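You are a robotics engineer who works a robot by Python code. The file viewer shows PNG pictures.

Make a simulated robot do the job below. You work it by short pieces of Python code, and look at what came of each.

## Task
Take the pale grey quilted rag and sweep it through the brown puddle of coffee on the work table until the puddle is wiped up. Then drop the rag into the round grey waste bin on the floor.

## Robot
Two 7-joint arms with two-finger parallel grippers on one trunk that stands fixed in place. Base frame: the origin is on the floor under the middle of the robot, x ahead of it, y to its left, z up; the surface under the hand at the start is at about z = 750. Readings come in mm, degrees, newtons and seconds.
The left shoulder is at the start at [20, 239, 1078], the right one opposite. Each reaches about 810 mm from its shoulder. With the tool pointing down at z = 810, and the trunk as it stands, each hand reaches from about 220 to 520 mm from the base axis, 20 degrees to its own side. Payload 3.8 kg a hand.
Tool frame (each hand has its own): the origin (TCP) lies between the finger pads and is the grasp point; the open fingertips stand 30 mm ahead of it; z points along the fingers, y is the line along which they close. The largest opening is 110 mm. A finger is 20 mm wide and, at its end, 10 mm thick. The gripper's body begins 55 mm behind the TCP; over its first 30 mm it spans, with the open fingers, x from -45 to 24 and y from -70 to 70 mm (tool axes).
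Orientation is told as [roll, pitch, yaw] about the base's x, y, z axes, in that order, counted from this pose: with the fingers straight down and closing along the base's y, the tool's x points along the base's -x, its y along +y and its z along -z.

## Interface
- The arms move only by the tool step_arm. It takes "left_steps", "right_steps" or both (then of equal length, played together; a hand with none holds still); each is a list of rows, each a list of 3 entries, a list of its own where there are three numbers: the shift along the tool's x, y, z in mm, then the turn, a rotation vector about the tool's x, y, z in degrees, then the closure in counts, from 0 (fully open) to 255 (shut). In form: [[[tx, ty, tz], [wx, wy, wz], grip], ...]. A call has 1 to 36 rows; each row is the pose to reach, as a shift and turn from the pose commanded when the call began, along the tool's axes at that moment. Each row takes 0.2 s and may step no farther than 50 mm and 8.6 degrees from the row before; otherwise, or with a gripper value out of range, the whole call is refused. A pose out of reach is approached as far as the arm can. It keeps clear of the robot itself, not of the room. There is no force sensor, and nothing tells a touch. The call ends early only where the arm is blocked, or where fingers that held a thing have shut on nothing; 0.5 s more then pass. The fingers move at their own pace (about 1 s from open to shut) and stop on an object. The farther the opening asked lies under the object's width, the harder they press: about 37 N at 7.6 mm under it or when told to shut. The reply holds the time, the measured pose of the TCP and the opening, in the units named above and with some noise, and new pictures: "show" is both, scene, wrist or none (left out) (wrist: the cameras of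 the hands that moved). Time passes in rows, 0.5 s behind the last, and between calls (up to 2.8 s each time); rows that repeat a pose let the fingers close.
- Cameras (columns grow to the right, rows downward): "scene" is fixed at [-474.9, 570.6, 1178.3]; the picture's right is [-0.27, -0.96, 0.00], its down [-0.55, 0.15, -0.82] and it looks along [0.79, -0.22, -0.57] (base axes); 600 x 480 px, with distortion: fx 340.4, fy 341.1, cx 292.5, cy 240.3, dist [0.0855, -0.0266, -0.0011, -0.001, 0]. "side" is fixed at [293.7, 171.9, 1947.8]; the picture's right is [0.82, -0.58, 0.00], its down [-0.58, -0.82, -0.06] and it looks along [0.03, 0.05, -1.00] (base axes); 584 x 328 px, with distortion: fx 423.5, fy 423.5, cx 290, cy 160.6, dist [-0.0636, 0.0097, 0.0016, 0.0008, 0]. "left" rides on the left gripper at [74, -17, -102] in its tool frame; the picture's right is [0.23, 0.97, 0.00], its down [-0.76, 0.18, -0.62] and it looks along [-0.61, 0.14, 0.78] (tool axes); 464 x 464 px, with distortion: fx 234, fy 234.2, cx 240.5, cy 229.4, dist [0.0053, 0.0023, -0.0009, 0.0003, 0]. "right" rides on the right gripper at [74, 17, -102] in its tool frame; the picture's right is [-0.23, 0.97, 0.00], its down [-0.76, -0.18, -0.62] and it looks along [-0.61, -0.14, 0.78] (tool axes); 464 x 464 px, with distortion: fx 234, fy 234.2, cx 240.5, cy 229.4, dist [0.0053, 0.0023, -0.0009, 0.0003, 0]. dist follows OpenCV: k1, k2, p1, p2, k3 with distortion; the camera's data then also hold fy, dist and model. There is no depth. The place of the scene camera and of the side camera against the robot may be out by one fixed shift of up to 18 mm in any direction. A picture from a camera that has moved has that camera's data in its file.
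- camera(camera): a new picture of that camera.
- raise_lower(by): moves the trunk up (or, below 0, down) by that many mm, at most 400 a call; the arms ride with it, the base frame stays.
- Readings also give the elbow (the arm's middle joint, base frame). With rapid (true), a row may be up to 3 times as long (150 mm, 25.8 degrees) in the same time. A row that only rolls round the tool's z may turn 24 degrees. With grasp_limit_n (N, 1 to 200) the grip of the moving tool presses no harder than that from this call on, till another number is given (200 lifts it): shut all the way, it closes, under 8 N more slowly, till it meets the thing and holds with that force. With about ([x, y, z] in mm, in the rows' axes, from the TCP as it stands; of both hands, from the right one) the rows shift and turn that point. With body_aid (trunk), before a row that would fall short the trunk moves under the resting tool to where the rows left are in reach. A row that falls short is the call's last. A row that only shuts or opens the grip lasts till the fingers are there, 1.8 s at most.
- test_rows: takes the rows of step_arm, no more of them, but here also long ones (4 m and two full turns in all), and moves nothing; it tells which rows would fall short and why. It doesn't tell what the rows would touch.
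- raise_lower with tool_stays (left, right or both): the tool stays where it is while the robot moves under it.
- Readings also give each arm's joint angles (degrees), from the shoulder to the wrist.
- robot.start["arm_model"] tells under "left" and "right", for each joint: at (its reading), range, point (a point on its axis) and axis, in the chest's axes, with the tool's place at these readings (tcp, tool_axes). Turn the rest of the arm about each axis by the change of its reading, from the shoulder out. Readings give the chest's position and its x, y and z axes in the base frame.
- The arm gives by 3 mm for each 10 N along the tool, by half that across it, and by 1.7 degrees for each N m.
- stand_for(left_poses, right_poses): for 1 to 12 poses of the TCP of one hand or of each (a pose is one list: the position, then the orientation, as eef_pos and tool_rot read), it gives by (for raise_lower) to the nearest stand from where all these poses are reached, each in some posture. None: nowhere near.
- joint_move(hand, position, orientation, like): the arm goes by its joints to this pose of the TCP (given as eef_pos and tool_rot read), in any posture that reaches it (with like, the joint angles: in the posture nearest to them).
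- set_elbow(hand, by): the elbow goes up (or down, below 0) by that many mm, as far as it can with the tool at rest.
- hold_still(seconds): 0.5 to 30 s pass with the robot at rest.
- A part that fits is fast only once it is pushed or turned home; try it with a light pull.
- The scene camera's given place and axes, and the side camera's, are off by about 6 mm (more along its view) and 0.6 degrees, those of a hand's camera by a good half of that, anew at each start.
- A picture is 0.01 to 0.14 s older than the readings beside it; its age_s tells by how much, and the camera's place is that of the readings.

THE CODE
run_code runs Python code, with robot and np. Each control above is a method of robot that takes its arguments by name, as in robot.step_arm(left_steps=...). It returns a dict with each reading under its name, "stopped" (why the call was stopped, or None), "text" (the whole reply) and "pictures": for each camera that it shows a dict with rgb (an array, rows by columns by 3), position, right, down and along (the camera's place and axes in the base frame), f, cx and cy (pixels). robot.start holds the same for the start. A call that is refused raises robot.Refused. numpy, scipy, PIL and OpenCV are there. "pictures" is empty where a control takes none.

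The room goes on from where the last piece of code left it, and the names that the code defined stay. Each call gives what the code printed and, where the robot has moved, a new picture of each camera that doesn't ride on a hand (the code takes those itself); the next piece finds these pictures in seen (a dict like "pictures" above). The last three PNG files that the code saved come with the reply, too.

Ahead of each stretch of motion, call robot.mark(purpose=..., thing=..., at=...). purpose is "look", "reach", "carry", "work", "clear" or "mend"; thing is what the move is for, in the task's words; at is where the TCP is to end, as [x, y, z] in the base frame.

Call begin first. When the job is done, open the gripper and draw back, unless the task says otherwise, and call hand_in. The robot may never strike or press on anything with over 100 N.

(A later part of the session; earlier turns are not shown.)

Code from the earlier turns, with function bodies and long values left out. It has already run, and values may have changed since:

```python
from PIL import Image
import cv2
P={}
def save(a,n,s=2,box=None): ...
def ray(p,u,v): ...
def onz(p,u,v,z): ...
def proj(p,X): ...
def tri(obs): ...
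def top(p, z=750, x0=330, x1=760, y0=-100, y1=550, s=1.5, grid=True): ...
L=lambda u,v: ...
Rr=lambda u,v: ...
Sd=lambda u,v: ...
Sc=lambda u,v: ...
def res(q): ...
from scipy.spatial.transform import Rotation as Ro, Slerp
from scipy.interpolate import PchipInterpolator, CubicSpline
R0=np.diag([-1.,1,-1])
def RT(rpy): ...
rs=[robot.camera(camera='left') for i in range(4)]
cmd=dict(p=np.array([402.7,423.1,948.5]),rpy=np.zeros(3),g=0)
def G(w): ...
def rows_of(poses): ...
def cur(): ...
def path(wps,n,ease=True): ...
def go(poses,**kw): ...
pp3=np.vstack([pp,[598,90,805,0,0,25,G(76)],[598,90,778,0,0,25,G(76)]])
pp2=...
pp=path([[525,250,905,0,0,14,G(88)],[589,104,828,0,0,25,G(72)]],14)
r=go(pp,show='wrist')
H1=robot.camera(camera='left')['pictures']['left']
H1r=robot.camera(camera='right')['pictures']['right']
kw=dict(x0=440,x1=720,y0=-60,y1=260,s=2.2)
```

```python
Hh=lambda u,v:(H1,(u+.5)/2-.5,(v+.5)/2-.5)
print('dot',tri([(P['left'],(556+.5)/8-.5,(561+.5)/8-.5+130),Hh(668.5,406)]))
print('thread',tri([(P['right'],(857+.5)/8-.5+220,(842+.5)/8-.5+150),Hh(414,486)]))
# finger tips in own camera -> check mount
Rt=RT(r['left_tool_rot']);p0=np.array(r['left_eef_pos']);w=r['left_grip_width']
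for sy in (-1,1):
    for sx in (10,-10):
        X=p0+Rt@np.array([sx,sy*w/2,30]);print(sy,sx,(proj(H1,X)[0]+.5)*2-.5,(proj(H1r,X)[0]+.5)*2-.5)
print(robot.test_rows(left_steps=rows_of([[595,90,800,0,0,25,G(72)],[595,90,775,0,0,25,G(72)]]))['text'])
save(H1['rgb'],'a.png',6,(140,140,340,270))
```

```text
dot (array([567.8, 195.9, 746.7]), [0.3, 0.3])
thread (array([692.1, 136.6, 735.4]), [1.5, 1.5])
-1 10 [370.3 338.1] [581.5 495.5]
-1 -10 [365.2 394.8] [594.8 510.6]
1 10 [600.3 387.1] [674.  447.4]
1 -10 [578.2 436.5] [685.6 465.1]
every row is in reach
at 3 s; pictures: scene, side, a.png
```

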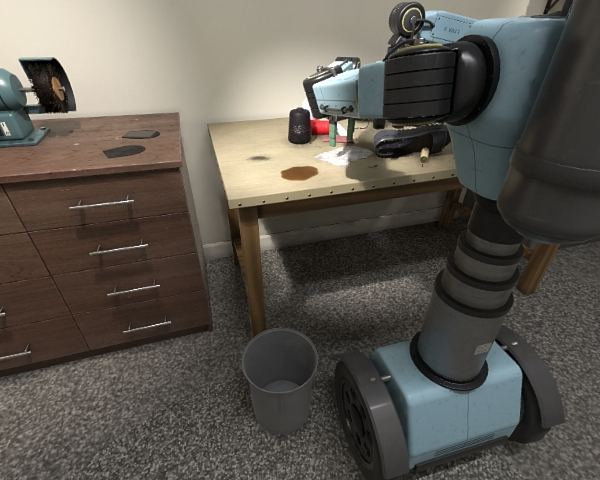

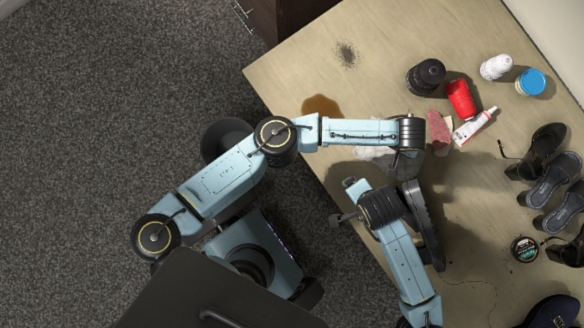

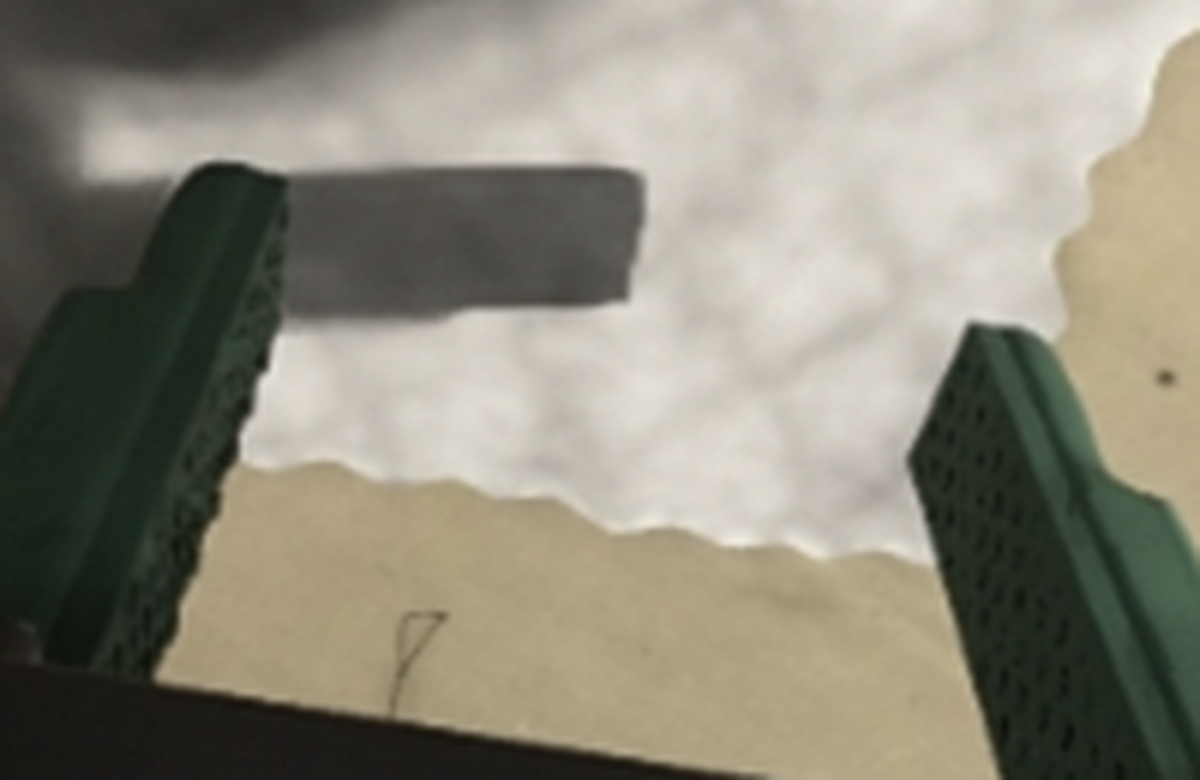

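```python
robot.mark(purpose='reach',thing='pale grey quilted rag',at=[594,91,778])
g=G(72)
r=go([[590.5,99,820,0,0,25,g],[592,93,807,0,0,25,g],[593,90,794,0,0,25,g],[593,90,784,0,0,25,g],[593,90,778,0,0,25,g]])
H2=robot.camera(camera='left')['pictures']['left']
H2r=robot.camera(camera='right')['pictures']['right']
save(H2['rgb'],'a.png',2);save(H2r['rgb'],'b.png',8,(220,150,380,280))
```

```text
cmd [593.  90. 778.   0.   0.  25.  88.]
clock: 5.0
left_eef_pos: [592.0, 89.4, 782.7]
left_tool_rot: [-0.1, -0.3, 25.0]
left_grip_width: 72.1
left_joint angles: [73.6, 4.5, -73.1, 41.2, 67.4, -87.4, 59.8]
left_elbow: [332.2, 238.4, 996.4]
right_eef_pos: [420.1, 33.6, 953.5]
right_tool_rot: [0.0, 0.1, 0.0]
right_grip_width: 110.3
right_joint angles: [88.9, 6.8, -77.1, 87.7, -91.7, 102.7, -99.4]
right_elbow: [344.7, -245.6, 1081.9]
left joints allow a turn about the tool's z of: [230.0, -110.0]
trunk travel left (down, up): [-175.0, 395.0]
chest position: [-0.6, 0.0, 1079.3]
chest axes: [[1.0, 0.0, 0.0008], [0.0, 1.0, 0.0001], [-0.0008, -0.0001, 1.0]]
stopped None
at 5 s; pictures: scene, side, a.png, b.png
```

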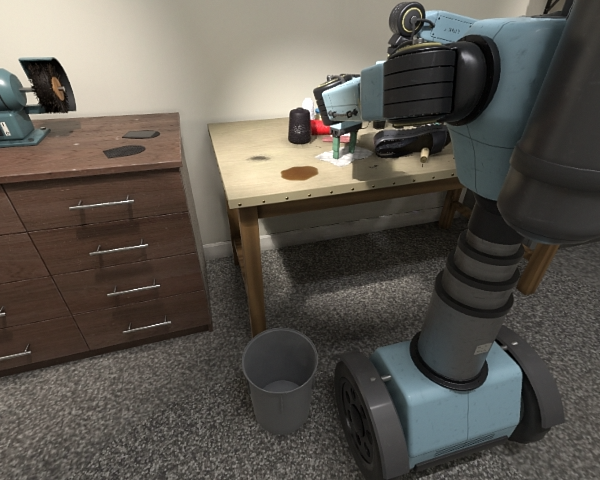

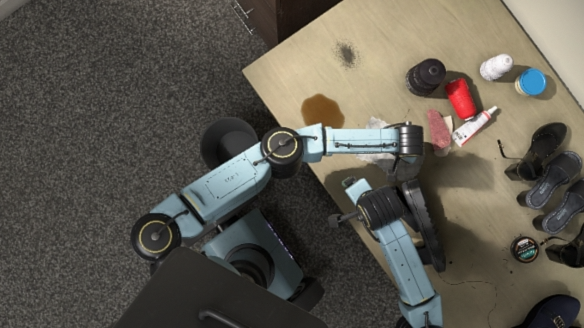

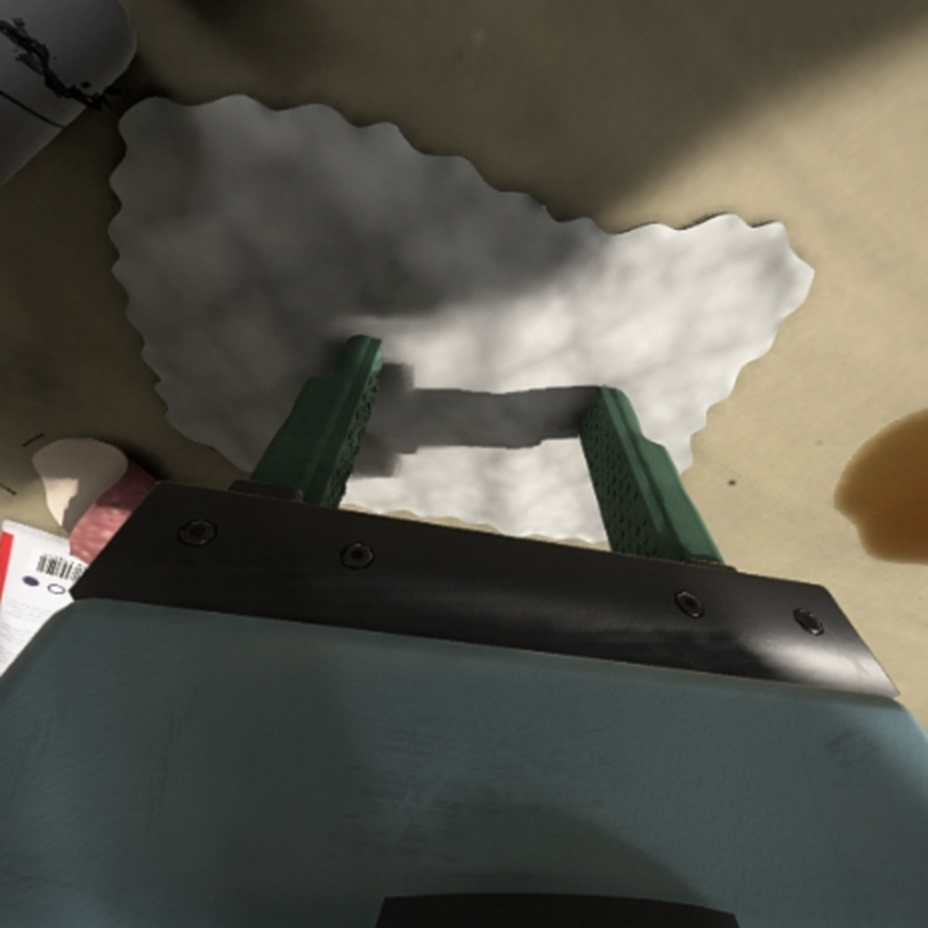

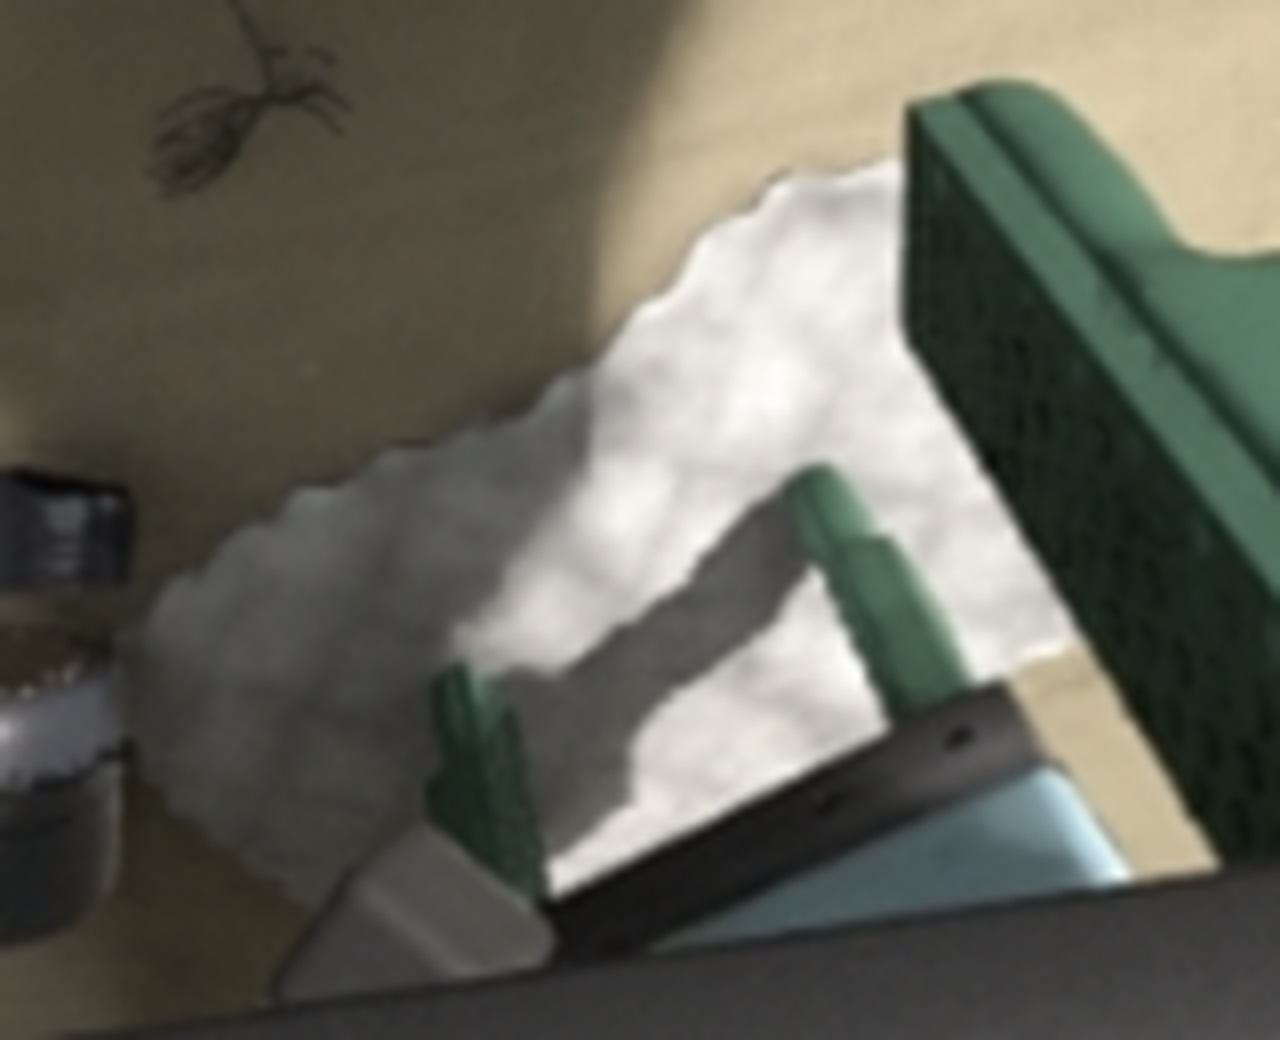

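```python
robot.mark(purpose='reach',thing='pale grey quilted rag',at=[593,90,781])
r=go([[593,90,779,0,0,25,130],[593,90,779.5,0,0,25,172],[593,90,780,0,0,25,214],[593,90,780,0,0,25,255]])
H3=robot.camera(camera='left')['pictures']['left']
H3r=robot.camera(camera='right')['pictures']['right']
save(H3['rgb'],'a.png',2);save(H3r['rgb'],'b.png',8,(220,150,380,280))
save(robot.camera(camera='scene')['pictures']['scene']['rgb'],'c.png',8,(260,110,400,200))
```

```text
cmd [593.  90. 780.   0.   0.  25. 255.]
clock: 12.2
left_eef_pos: [592.4, 89.0, 782.8]
left_tool_rot: [0.0, -0.1, 24.9]
left_grip_width: 6.1
left_joint angles: [73.7, 4.2, -72.9, 40.5, 67.4, -87.5, 59.4]
left_elbow: [332.6, 233.0, 995.5]
right_eef_pos: [420.3, 33.6, 953.4]
right_tool_rot: [0.0, 0.1, 0.0]
right_grip_width: 110.3
right_joint angles: [88.9, 6.8, -77.1, 87.7, -91.6, 102.8, -99.4]
right_elbow: [344.7, -245.6, 1081.9]
left joints allow a turn about the tool's z of: [230.0, -110.0]
trunk travel left (down, up): [-175.0, 395.0]
chest position: [-0.3, 0.1, 1079.2]
chest axes: [[1.0, 0.0, 0.0006], [0.0, 1.0, 0.0], [-0.0006, 0.0, 1.0]]
stopped None
at 12 s; pictures: scene, side, a.png, b.png, c.png
```

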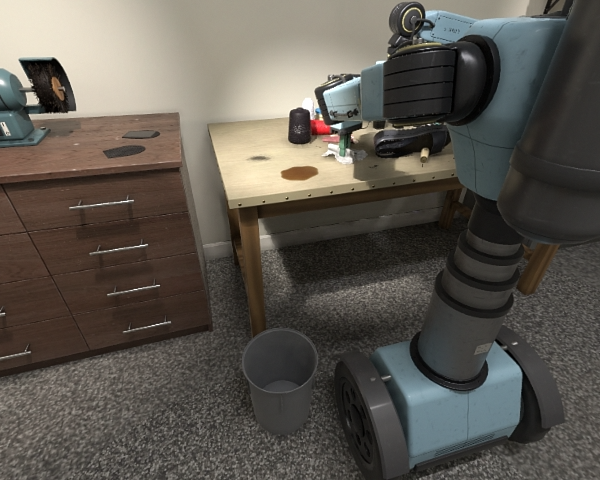

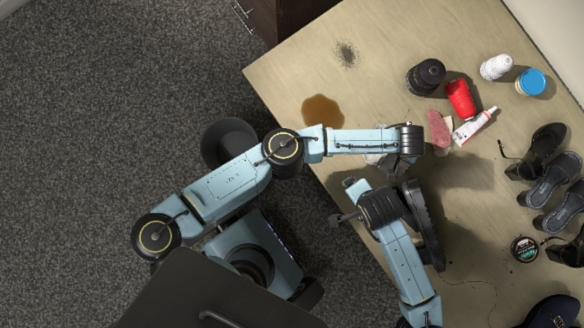

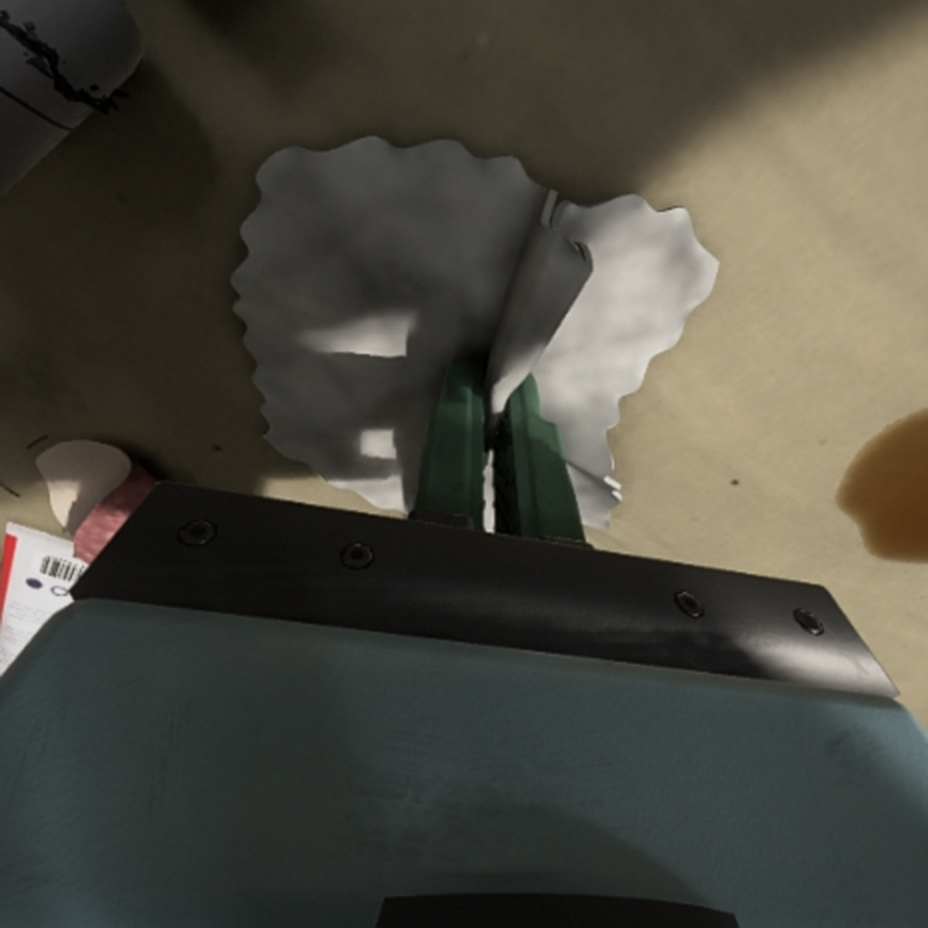

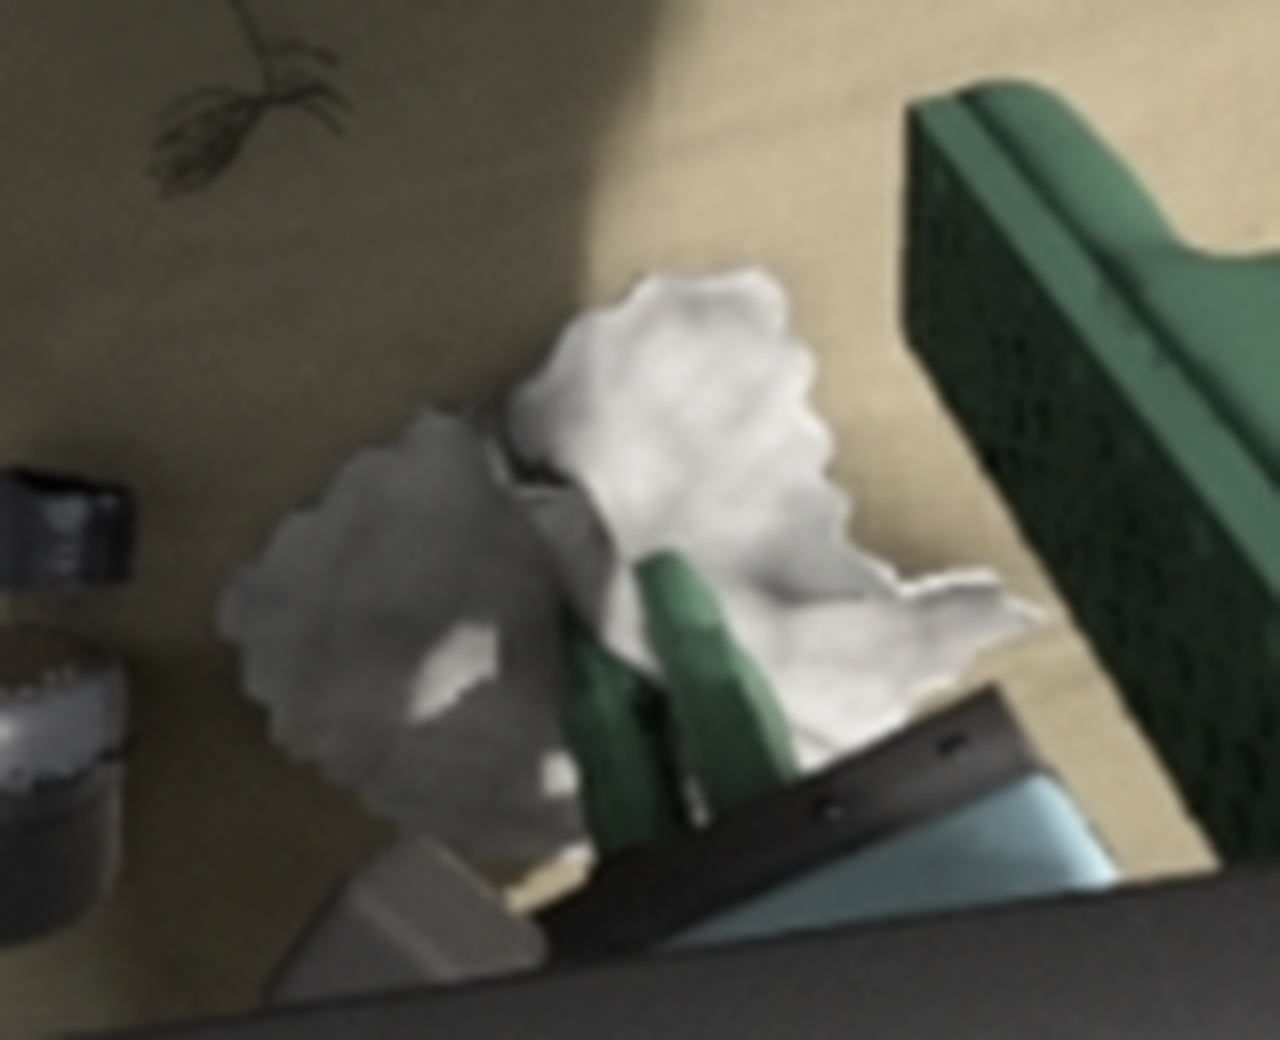

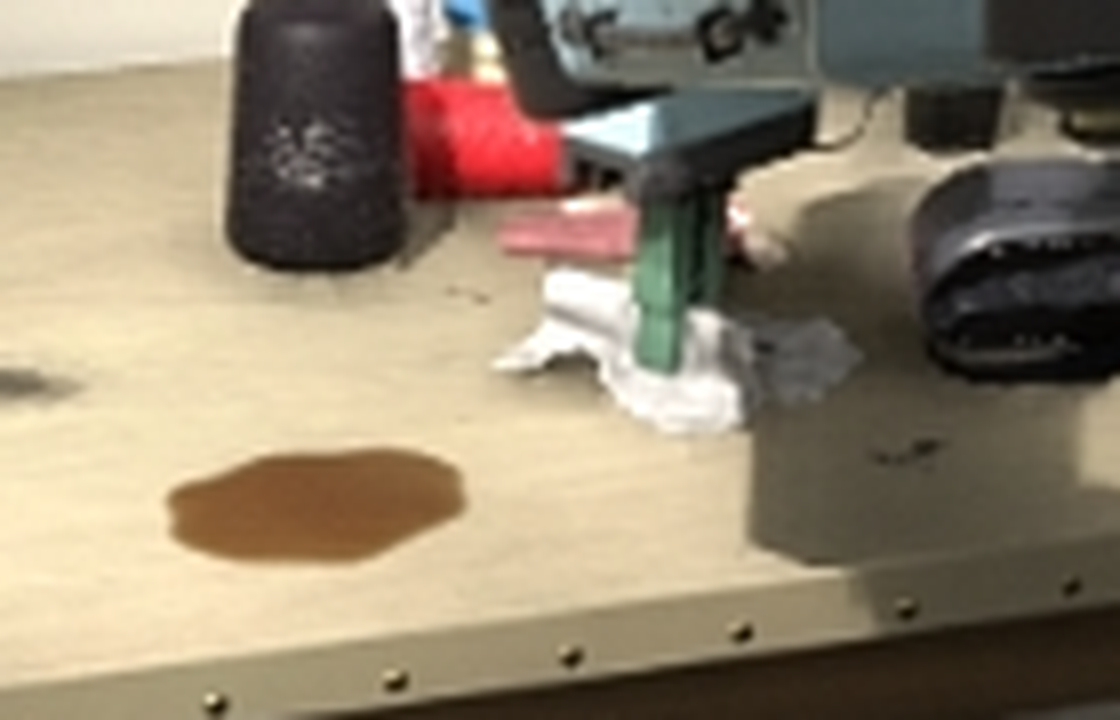

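```python
robot.mark(purpose='work',thing='brown puddle of coffee',at=[508,355,782])
pp=path([[572,125,786,0,0,25,255],[533,185,784,0,0,22,255],[519,235,781.5,0,0,18,255],[515,295,781.5,0,0,15,255],[508,355,781.5,0,0,15,255]],22)
r=go(pp)
def look():
    global Hl,Hr,Hs,Hd
    Hl=robot.camera(camera='left')['pictures']['left']
    Hr=robot.camera(camera='right')['pictures']['right']
    Hs=robot.camera(camera='scene')['pictures']['scene']
    Hd=robot.camera(camera='side')['pictures']['side']
    save(Hl['rgb'],'a.png',2);save(Hr['rgb'],'b.png',2)
    save(Hs['rgb'],'c.png',7,(220,110,400,210))
look()
```

```text
cmd [508.  355.  781.5   0.    0.   15.  255. ]
clock: 17.0
left_eef_pos: [507.5, 353.7, 784.1]
left_tool_rot: [-0.1, -0.1, 15.0]
left_grip_width: 3.5
left_joint angles: [65.2, 50.1, -70.0, 80.4, 74.6, -87.9, 42.8]
left_elbow: [232.7, 469.1, 992.8]
right_eef_pos: [420.6, 33.3, 953.3]
right_tool_rot: [0.0, 0.1, 0.0]
right_grip_width: 110.3
right_joint angles: [88.9, 6.8, -77.1, 87.7, -91.6, 102.8, -99.4]
right_elbow: [344.7, -245.6, 1081.9]
left joints allow a turn about the tool's z of: [210.0, -130.0]
trunk travel left (down, up): [-175.0, 395.0]
chest position: [-1.2, 0.6, 1079.1]
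chest axes: [[1.0, 0.0, 0.0002], [0.0, 1.0, 0.0003], [-0.0002, -0.0003, 1.0]]
stopped None
at 17 s; pictures: scene, side, a.png, b.png, c.png
```

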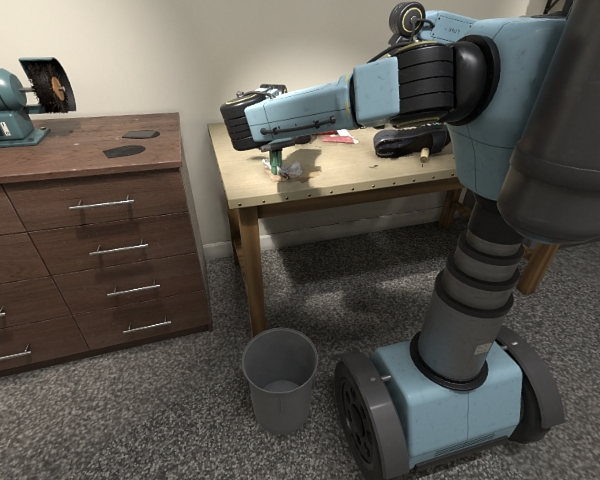

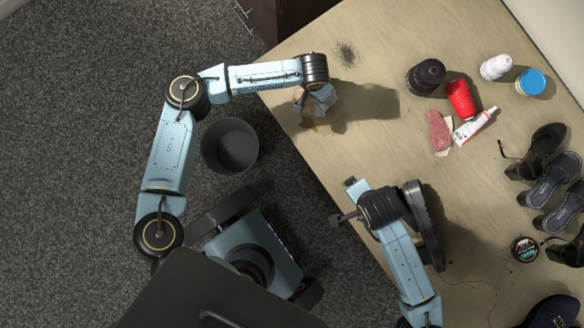

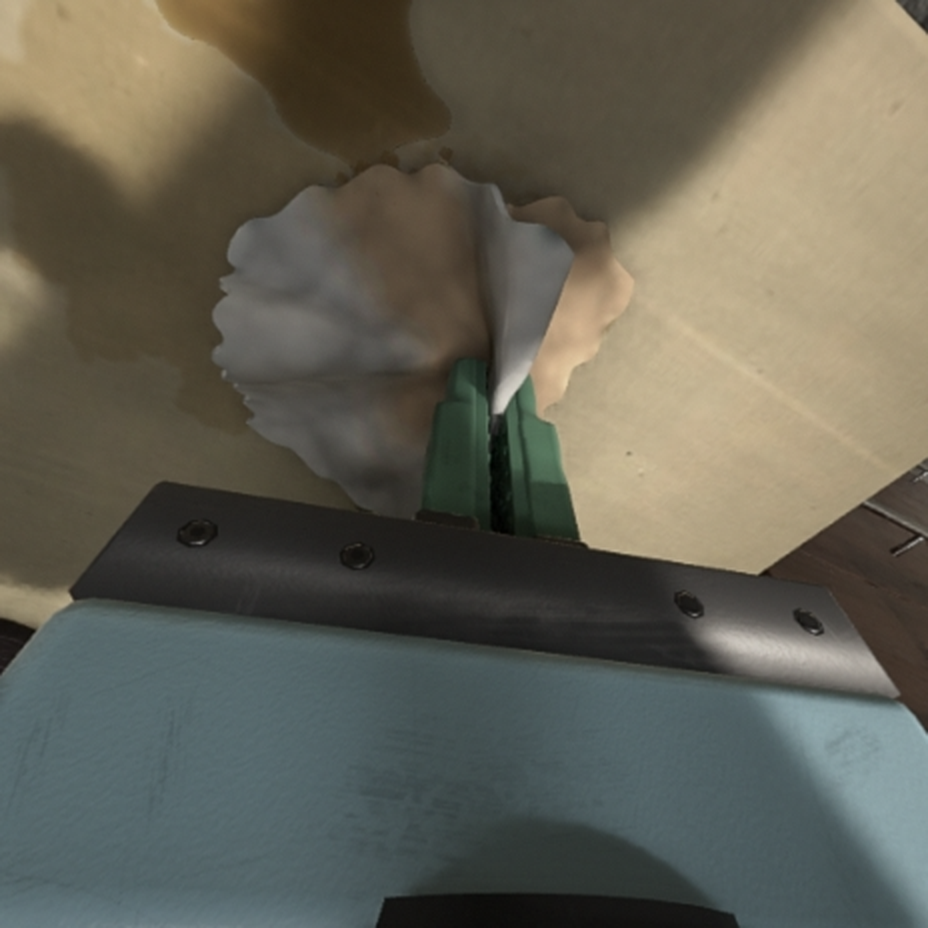

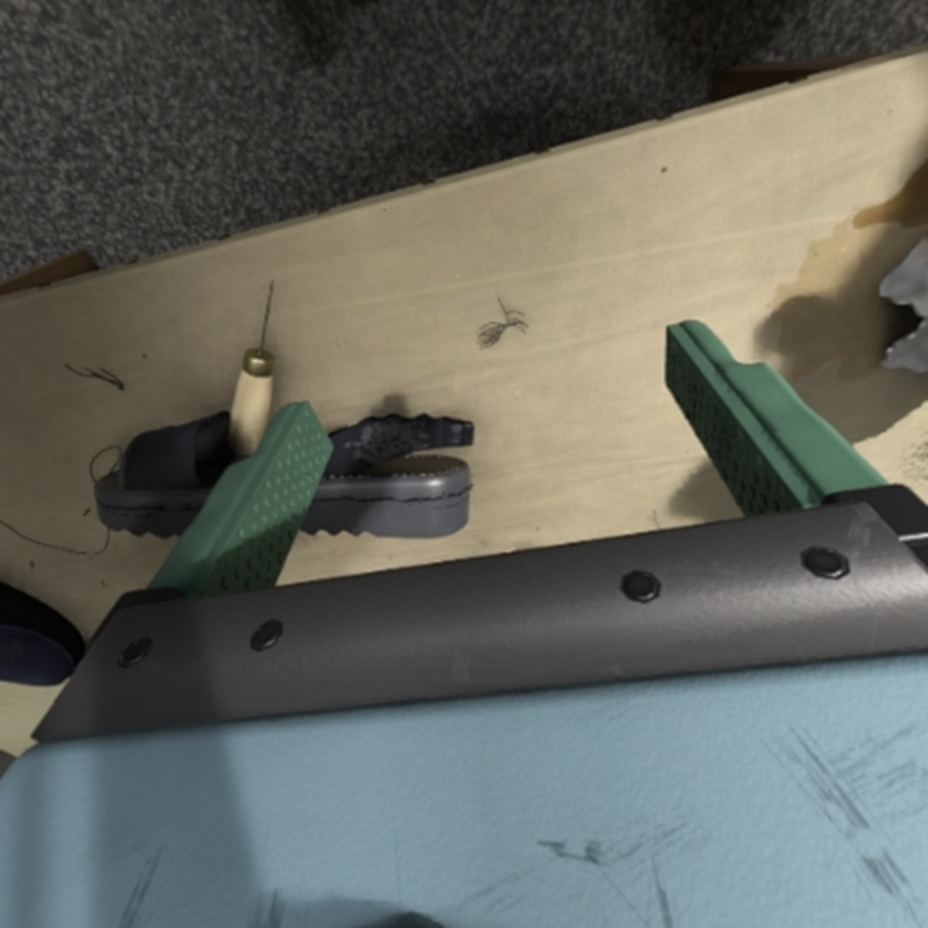

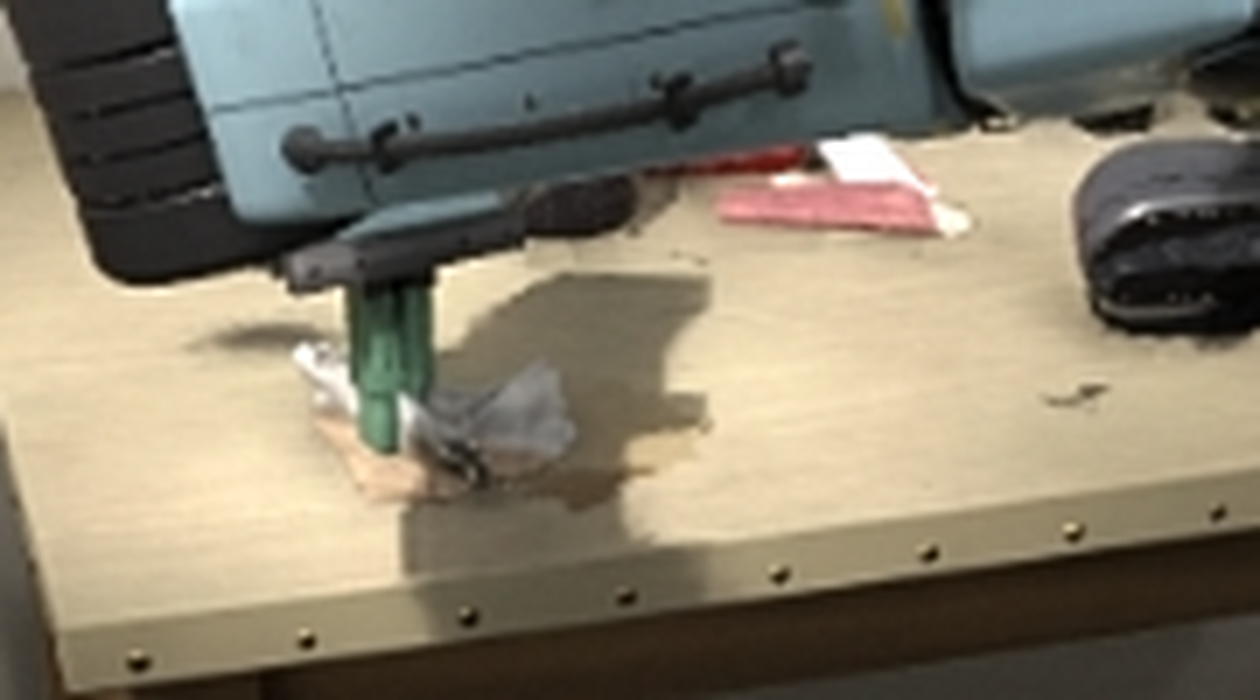

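```python
kw=dict(x0=380,x1=620,y0=170,y1=450,s=2.6)
def enh(im,g=.7): return (255*(im/255.)**g).astype(np.uint8)
def maps():
    a=[enh(top(h,**kw)) for h in (Hl,Hr,Hd,P['side'])]
    Image.fromarray(np.vstack([np.hstack(a[:2]),np.hstack(a[2:])])).save('m.png')
maps()
```

```text
at 17 s; pictures: m.png
```

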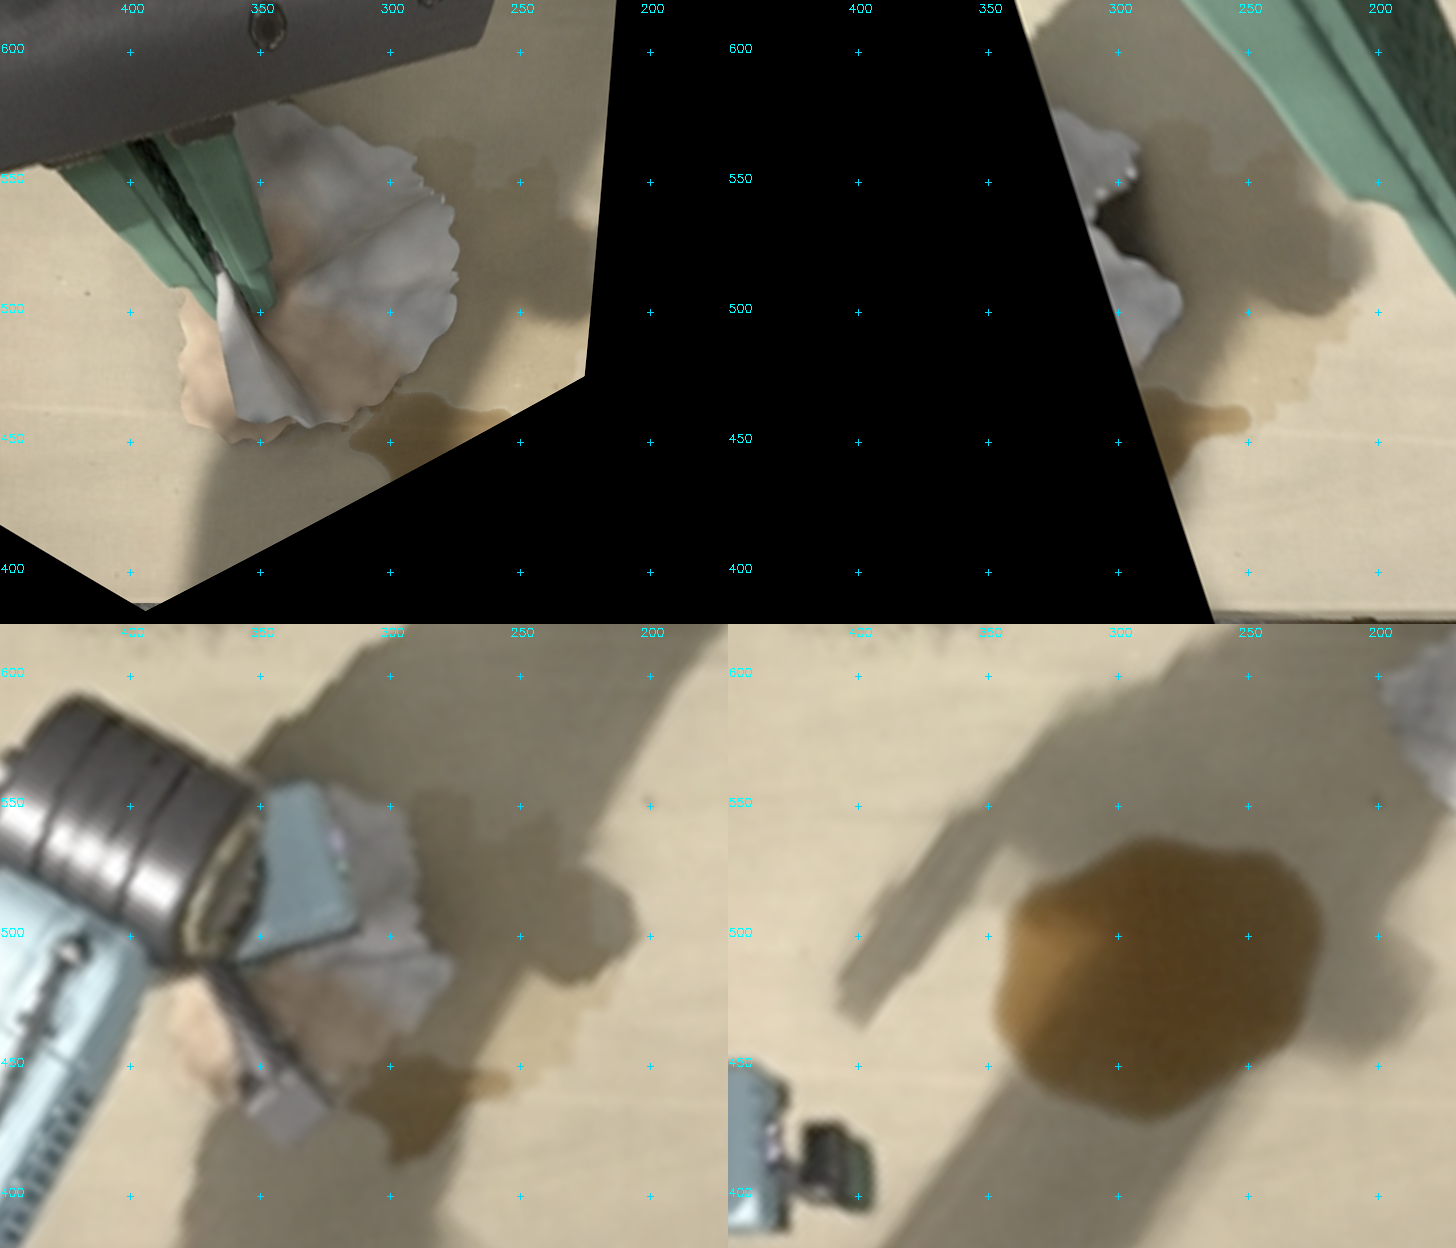

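```python
robot.mark(purpose='work',thing='brown puddle of coffee',at=[535,360,783])
z=782.5
pp=path([[478,348,z,0,0,15,255],[458,312,z,0,0,15,255],[458,265,z,0,0,15,255],[478,222,z,0,0,15,255],[515,203,z,0,0,15,255],[550,225,z,0,0,15,255],[561,275,z,0,0,15,255],[553,325,z,0,0,15,255],[535,362,z,0,0,15,255]],30)
print(robot.test_rows(left_steps=rows_of(pp))['text'])
r=go(pp)
look();maps()
```

```text
every row is in reach
cmd [535.  362.  782.5   0.    0.   15.  255. ]
clock: 23.3
left_eef_pos: [535.7, 360.6, 783.8]
left_tool_rot: [-0.1, 0.0, 15.3]
left_grip_width: 3.5
left_joint angles: [68.0, 45.8, -71.3, 70.7, 74.8, -87.3, 37.9]
left_elbow: [253.2, 449.3, 993.6]
right_eef_pos: [420.6, 33.5, 953.3]
right_tool_rot: [0.0, 0.1, 0.0]
right_grip_width: 110.3
right_joint angles: [89.0, 6.8, -77.0, 87.6, -91.5, 102.8, -99.4]
right_elbow: [344.7, -245.6, 1081.9]
left joints allow a turn about the tool's z of: [210.0, -140.0]
trunk travel left (down, up): [-175.0, 395.0]
chest position: [-0.2, -0.9, 1077.3]
chest axes: [[1.0, -0.0001, 0.0002], [0.0001, 1.0, 0.0001], [-0.0002, -0.0001, 1.0]]
stopped None
at 24 s; pictures: scene, side, b.png, c.png, m.png
```

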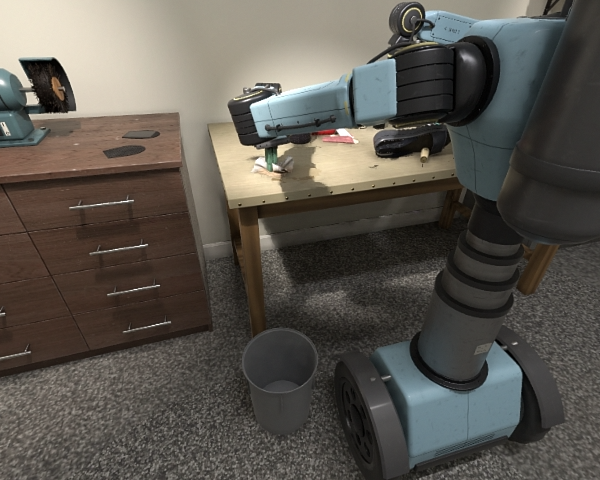

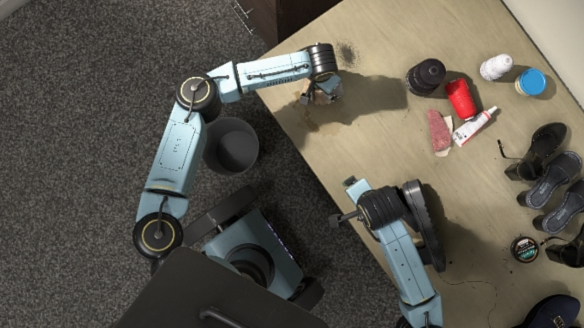

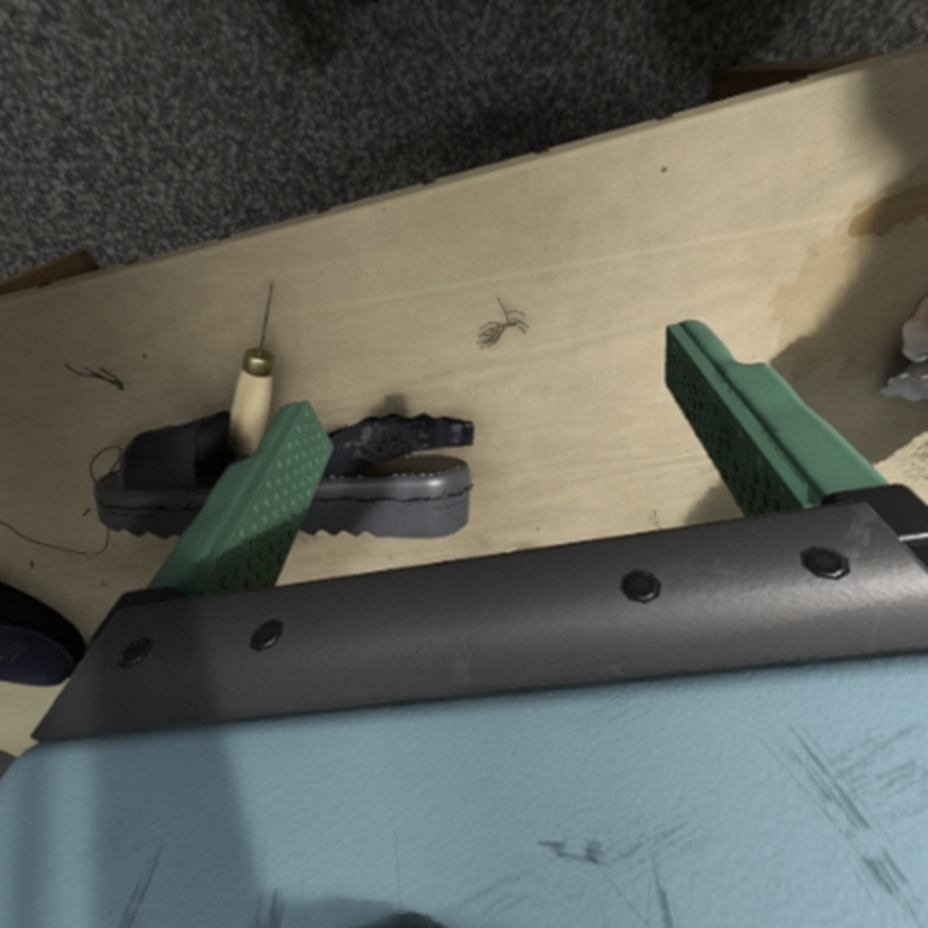

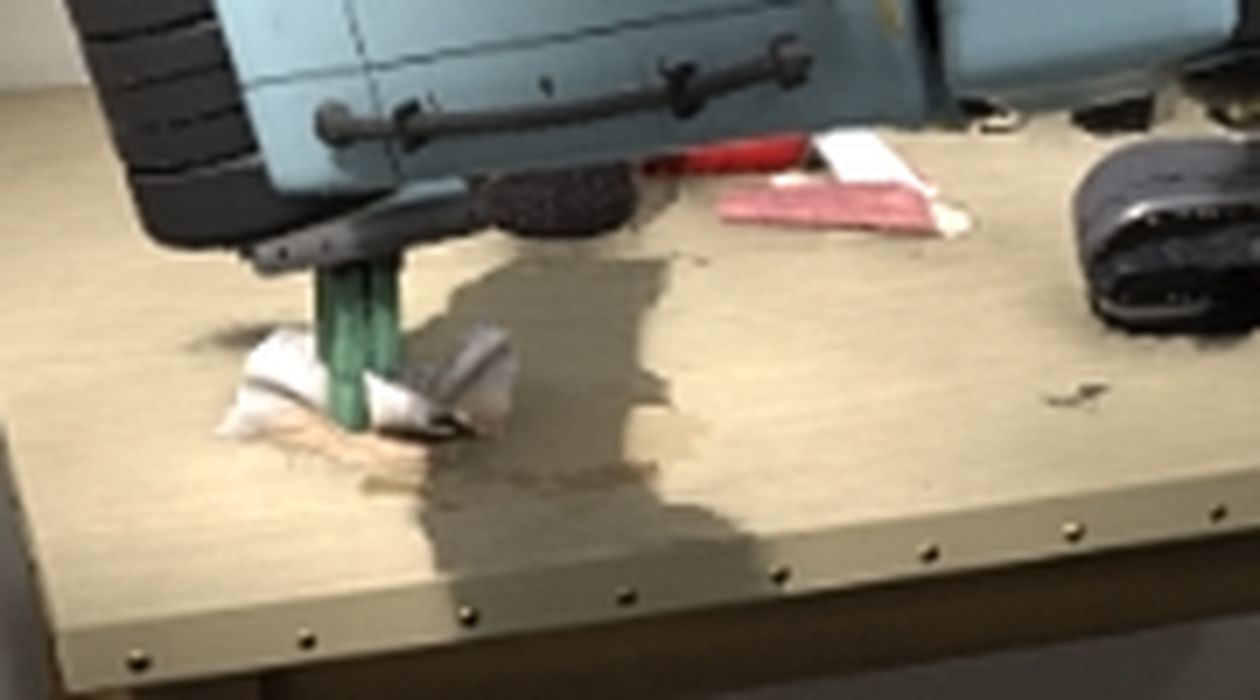

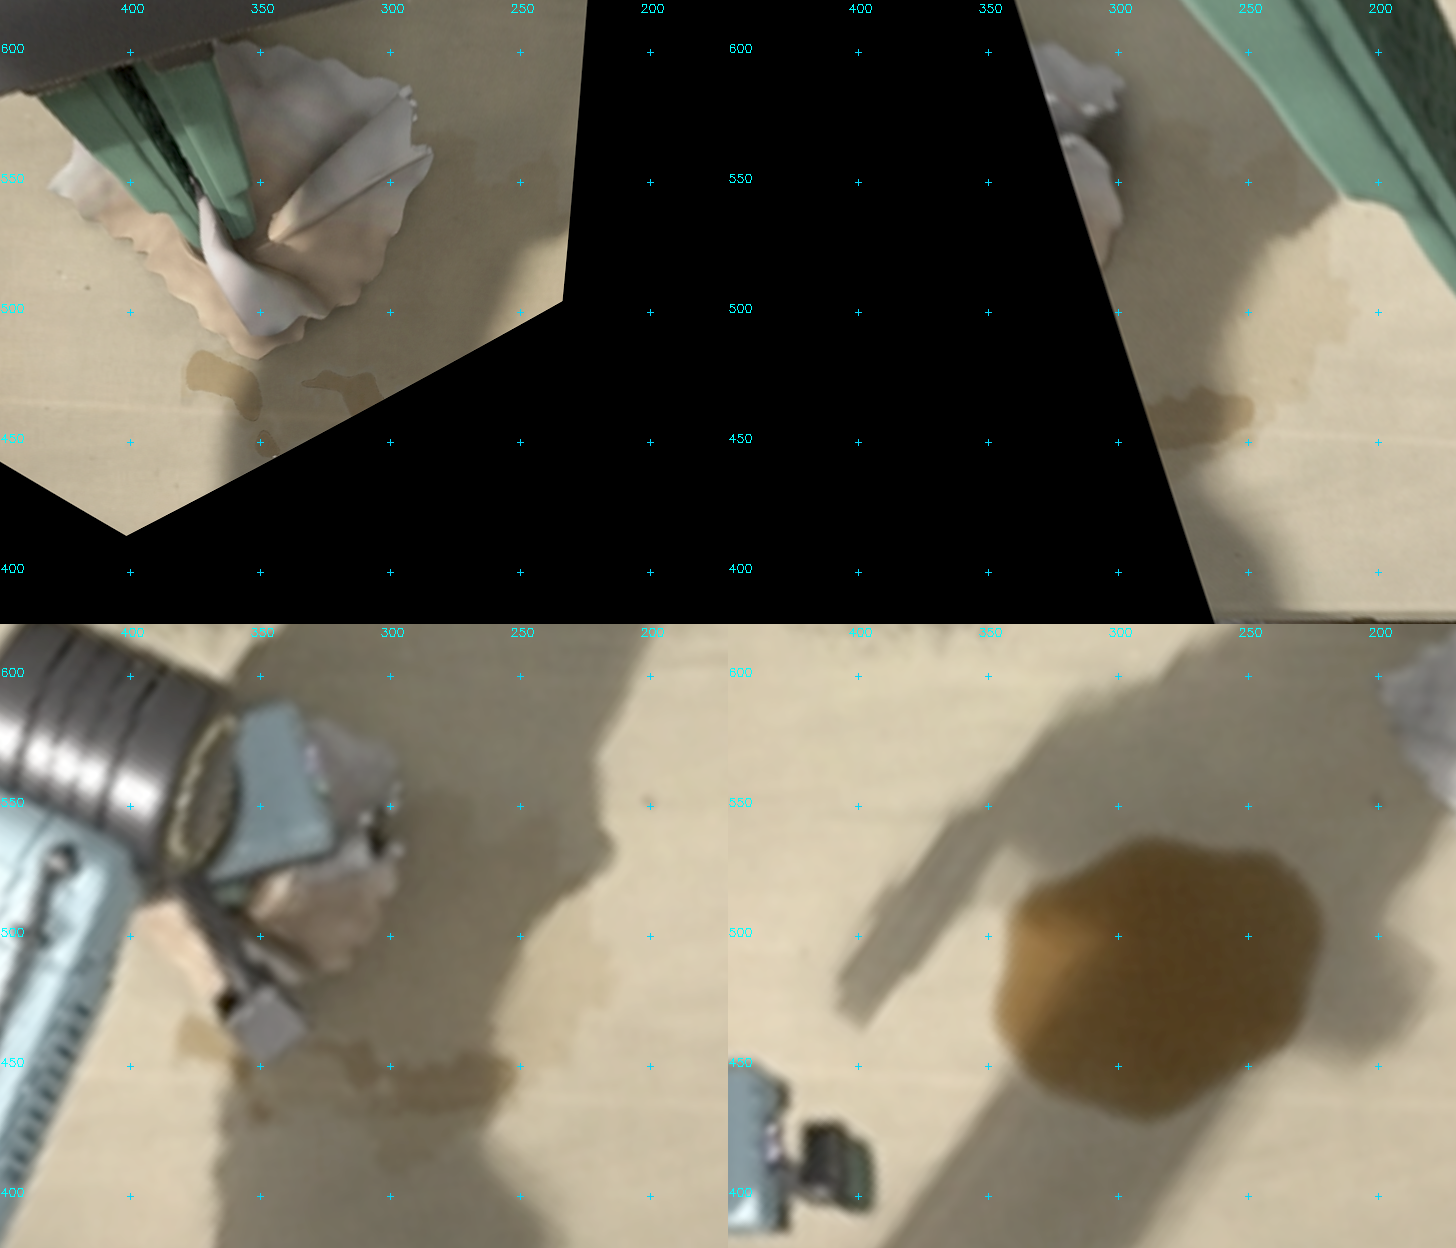

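```python
def avg(c,n=6):
    ps=[robot.camera(camera=c)['pictures'][c] for i in range(n)]
    p=dict(ps[-1]);p['rgb']=np.mean([q['rgb'] for q in ps],0).round().astype(np.uint8);return p
Hl=avg('left');Hd=avg('side');Hr=avg('right');Hs=avg('scene')
save(enh(Hl['rgb']),'a.png',3,(0,0,464,300))
def chroma(p,**k):
    im=top(p,grid=False,**k).astype(float)+1
    c=np.log(im[...,0]/im[...,2]); c=cv2.GaussianBlur(c,(0,0),1.5)
    m=np.median(c[c>0.02]); v=np.clip((c-m+.08)/.5,0,1)
    o=cv2.applyColorMap((v*255).astype(np.uint8),cv2.COLORMAP_INFERNO)[...,::-1].copy()
    g=top(dict(p,rgb=np.zeros_like(p['rgb'])),**k); mk=g.sum(2)>0; o[mk]=g[mk]
    return o
Image.fromarray(np.hstack([chroma(Hd,**kw),chroma(Hr,**kw)])).save('b.png')
save(Hs['rgb'],'c.png',12,(240,135,340,200))
```

```text
at 24 s; pictures: a.png, b.png, c.png
```

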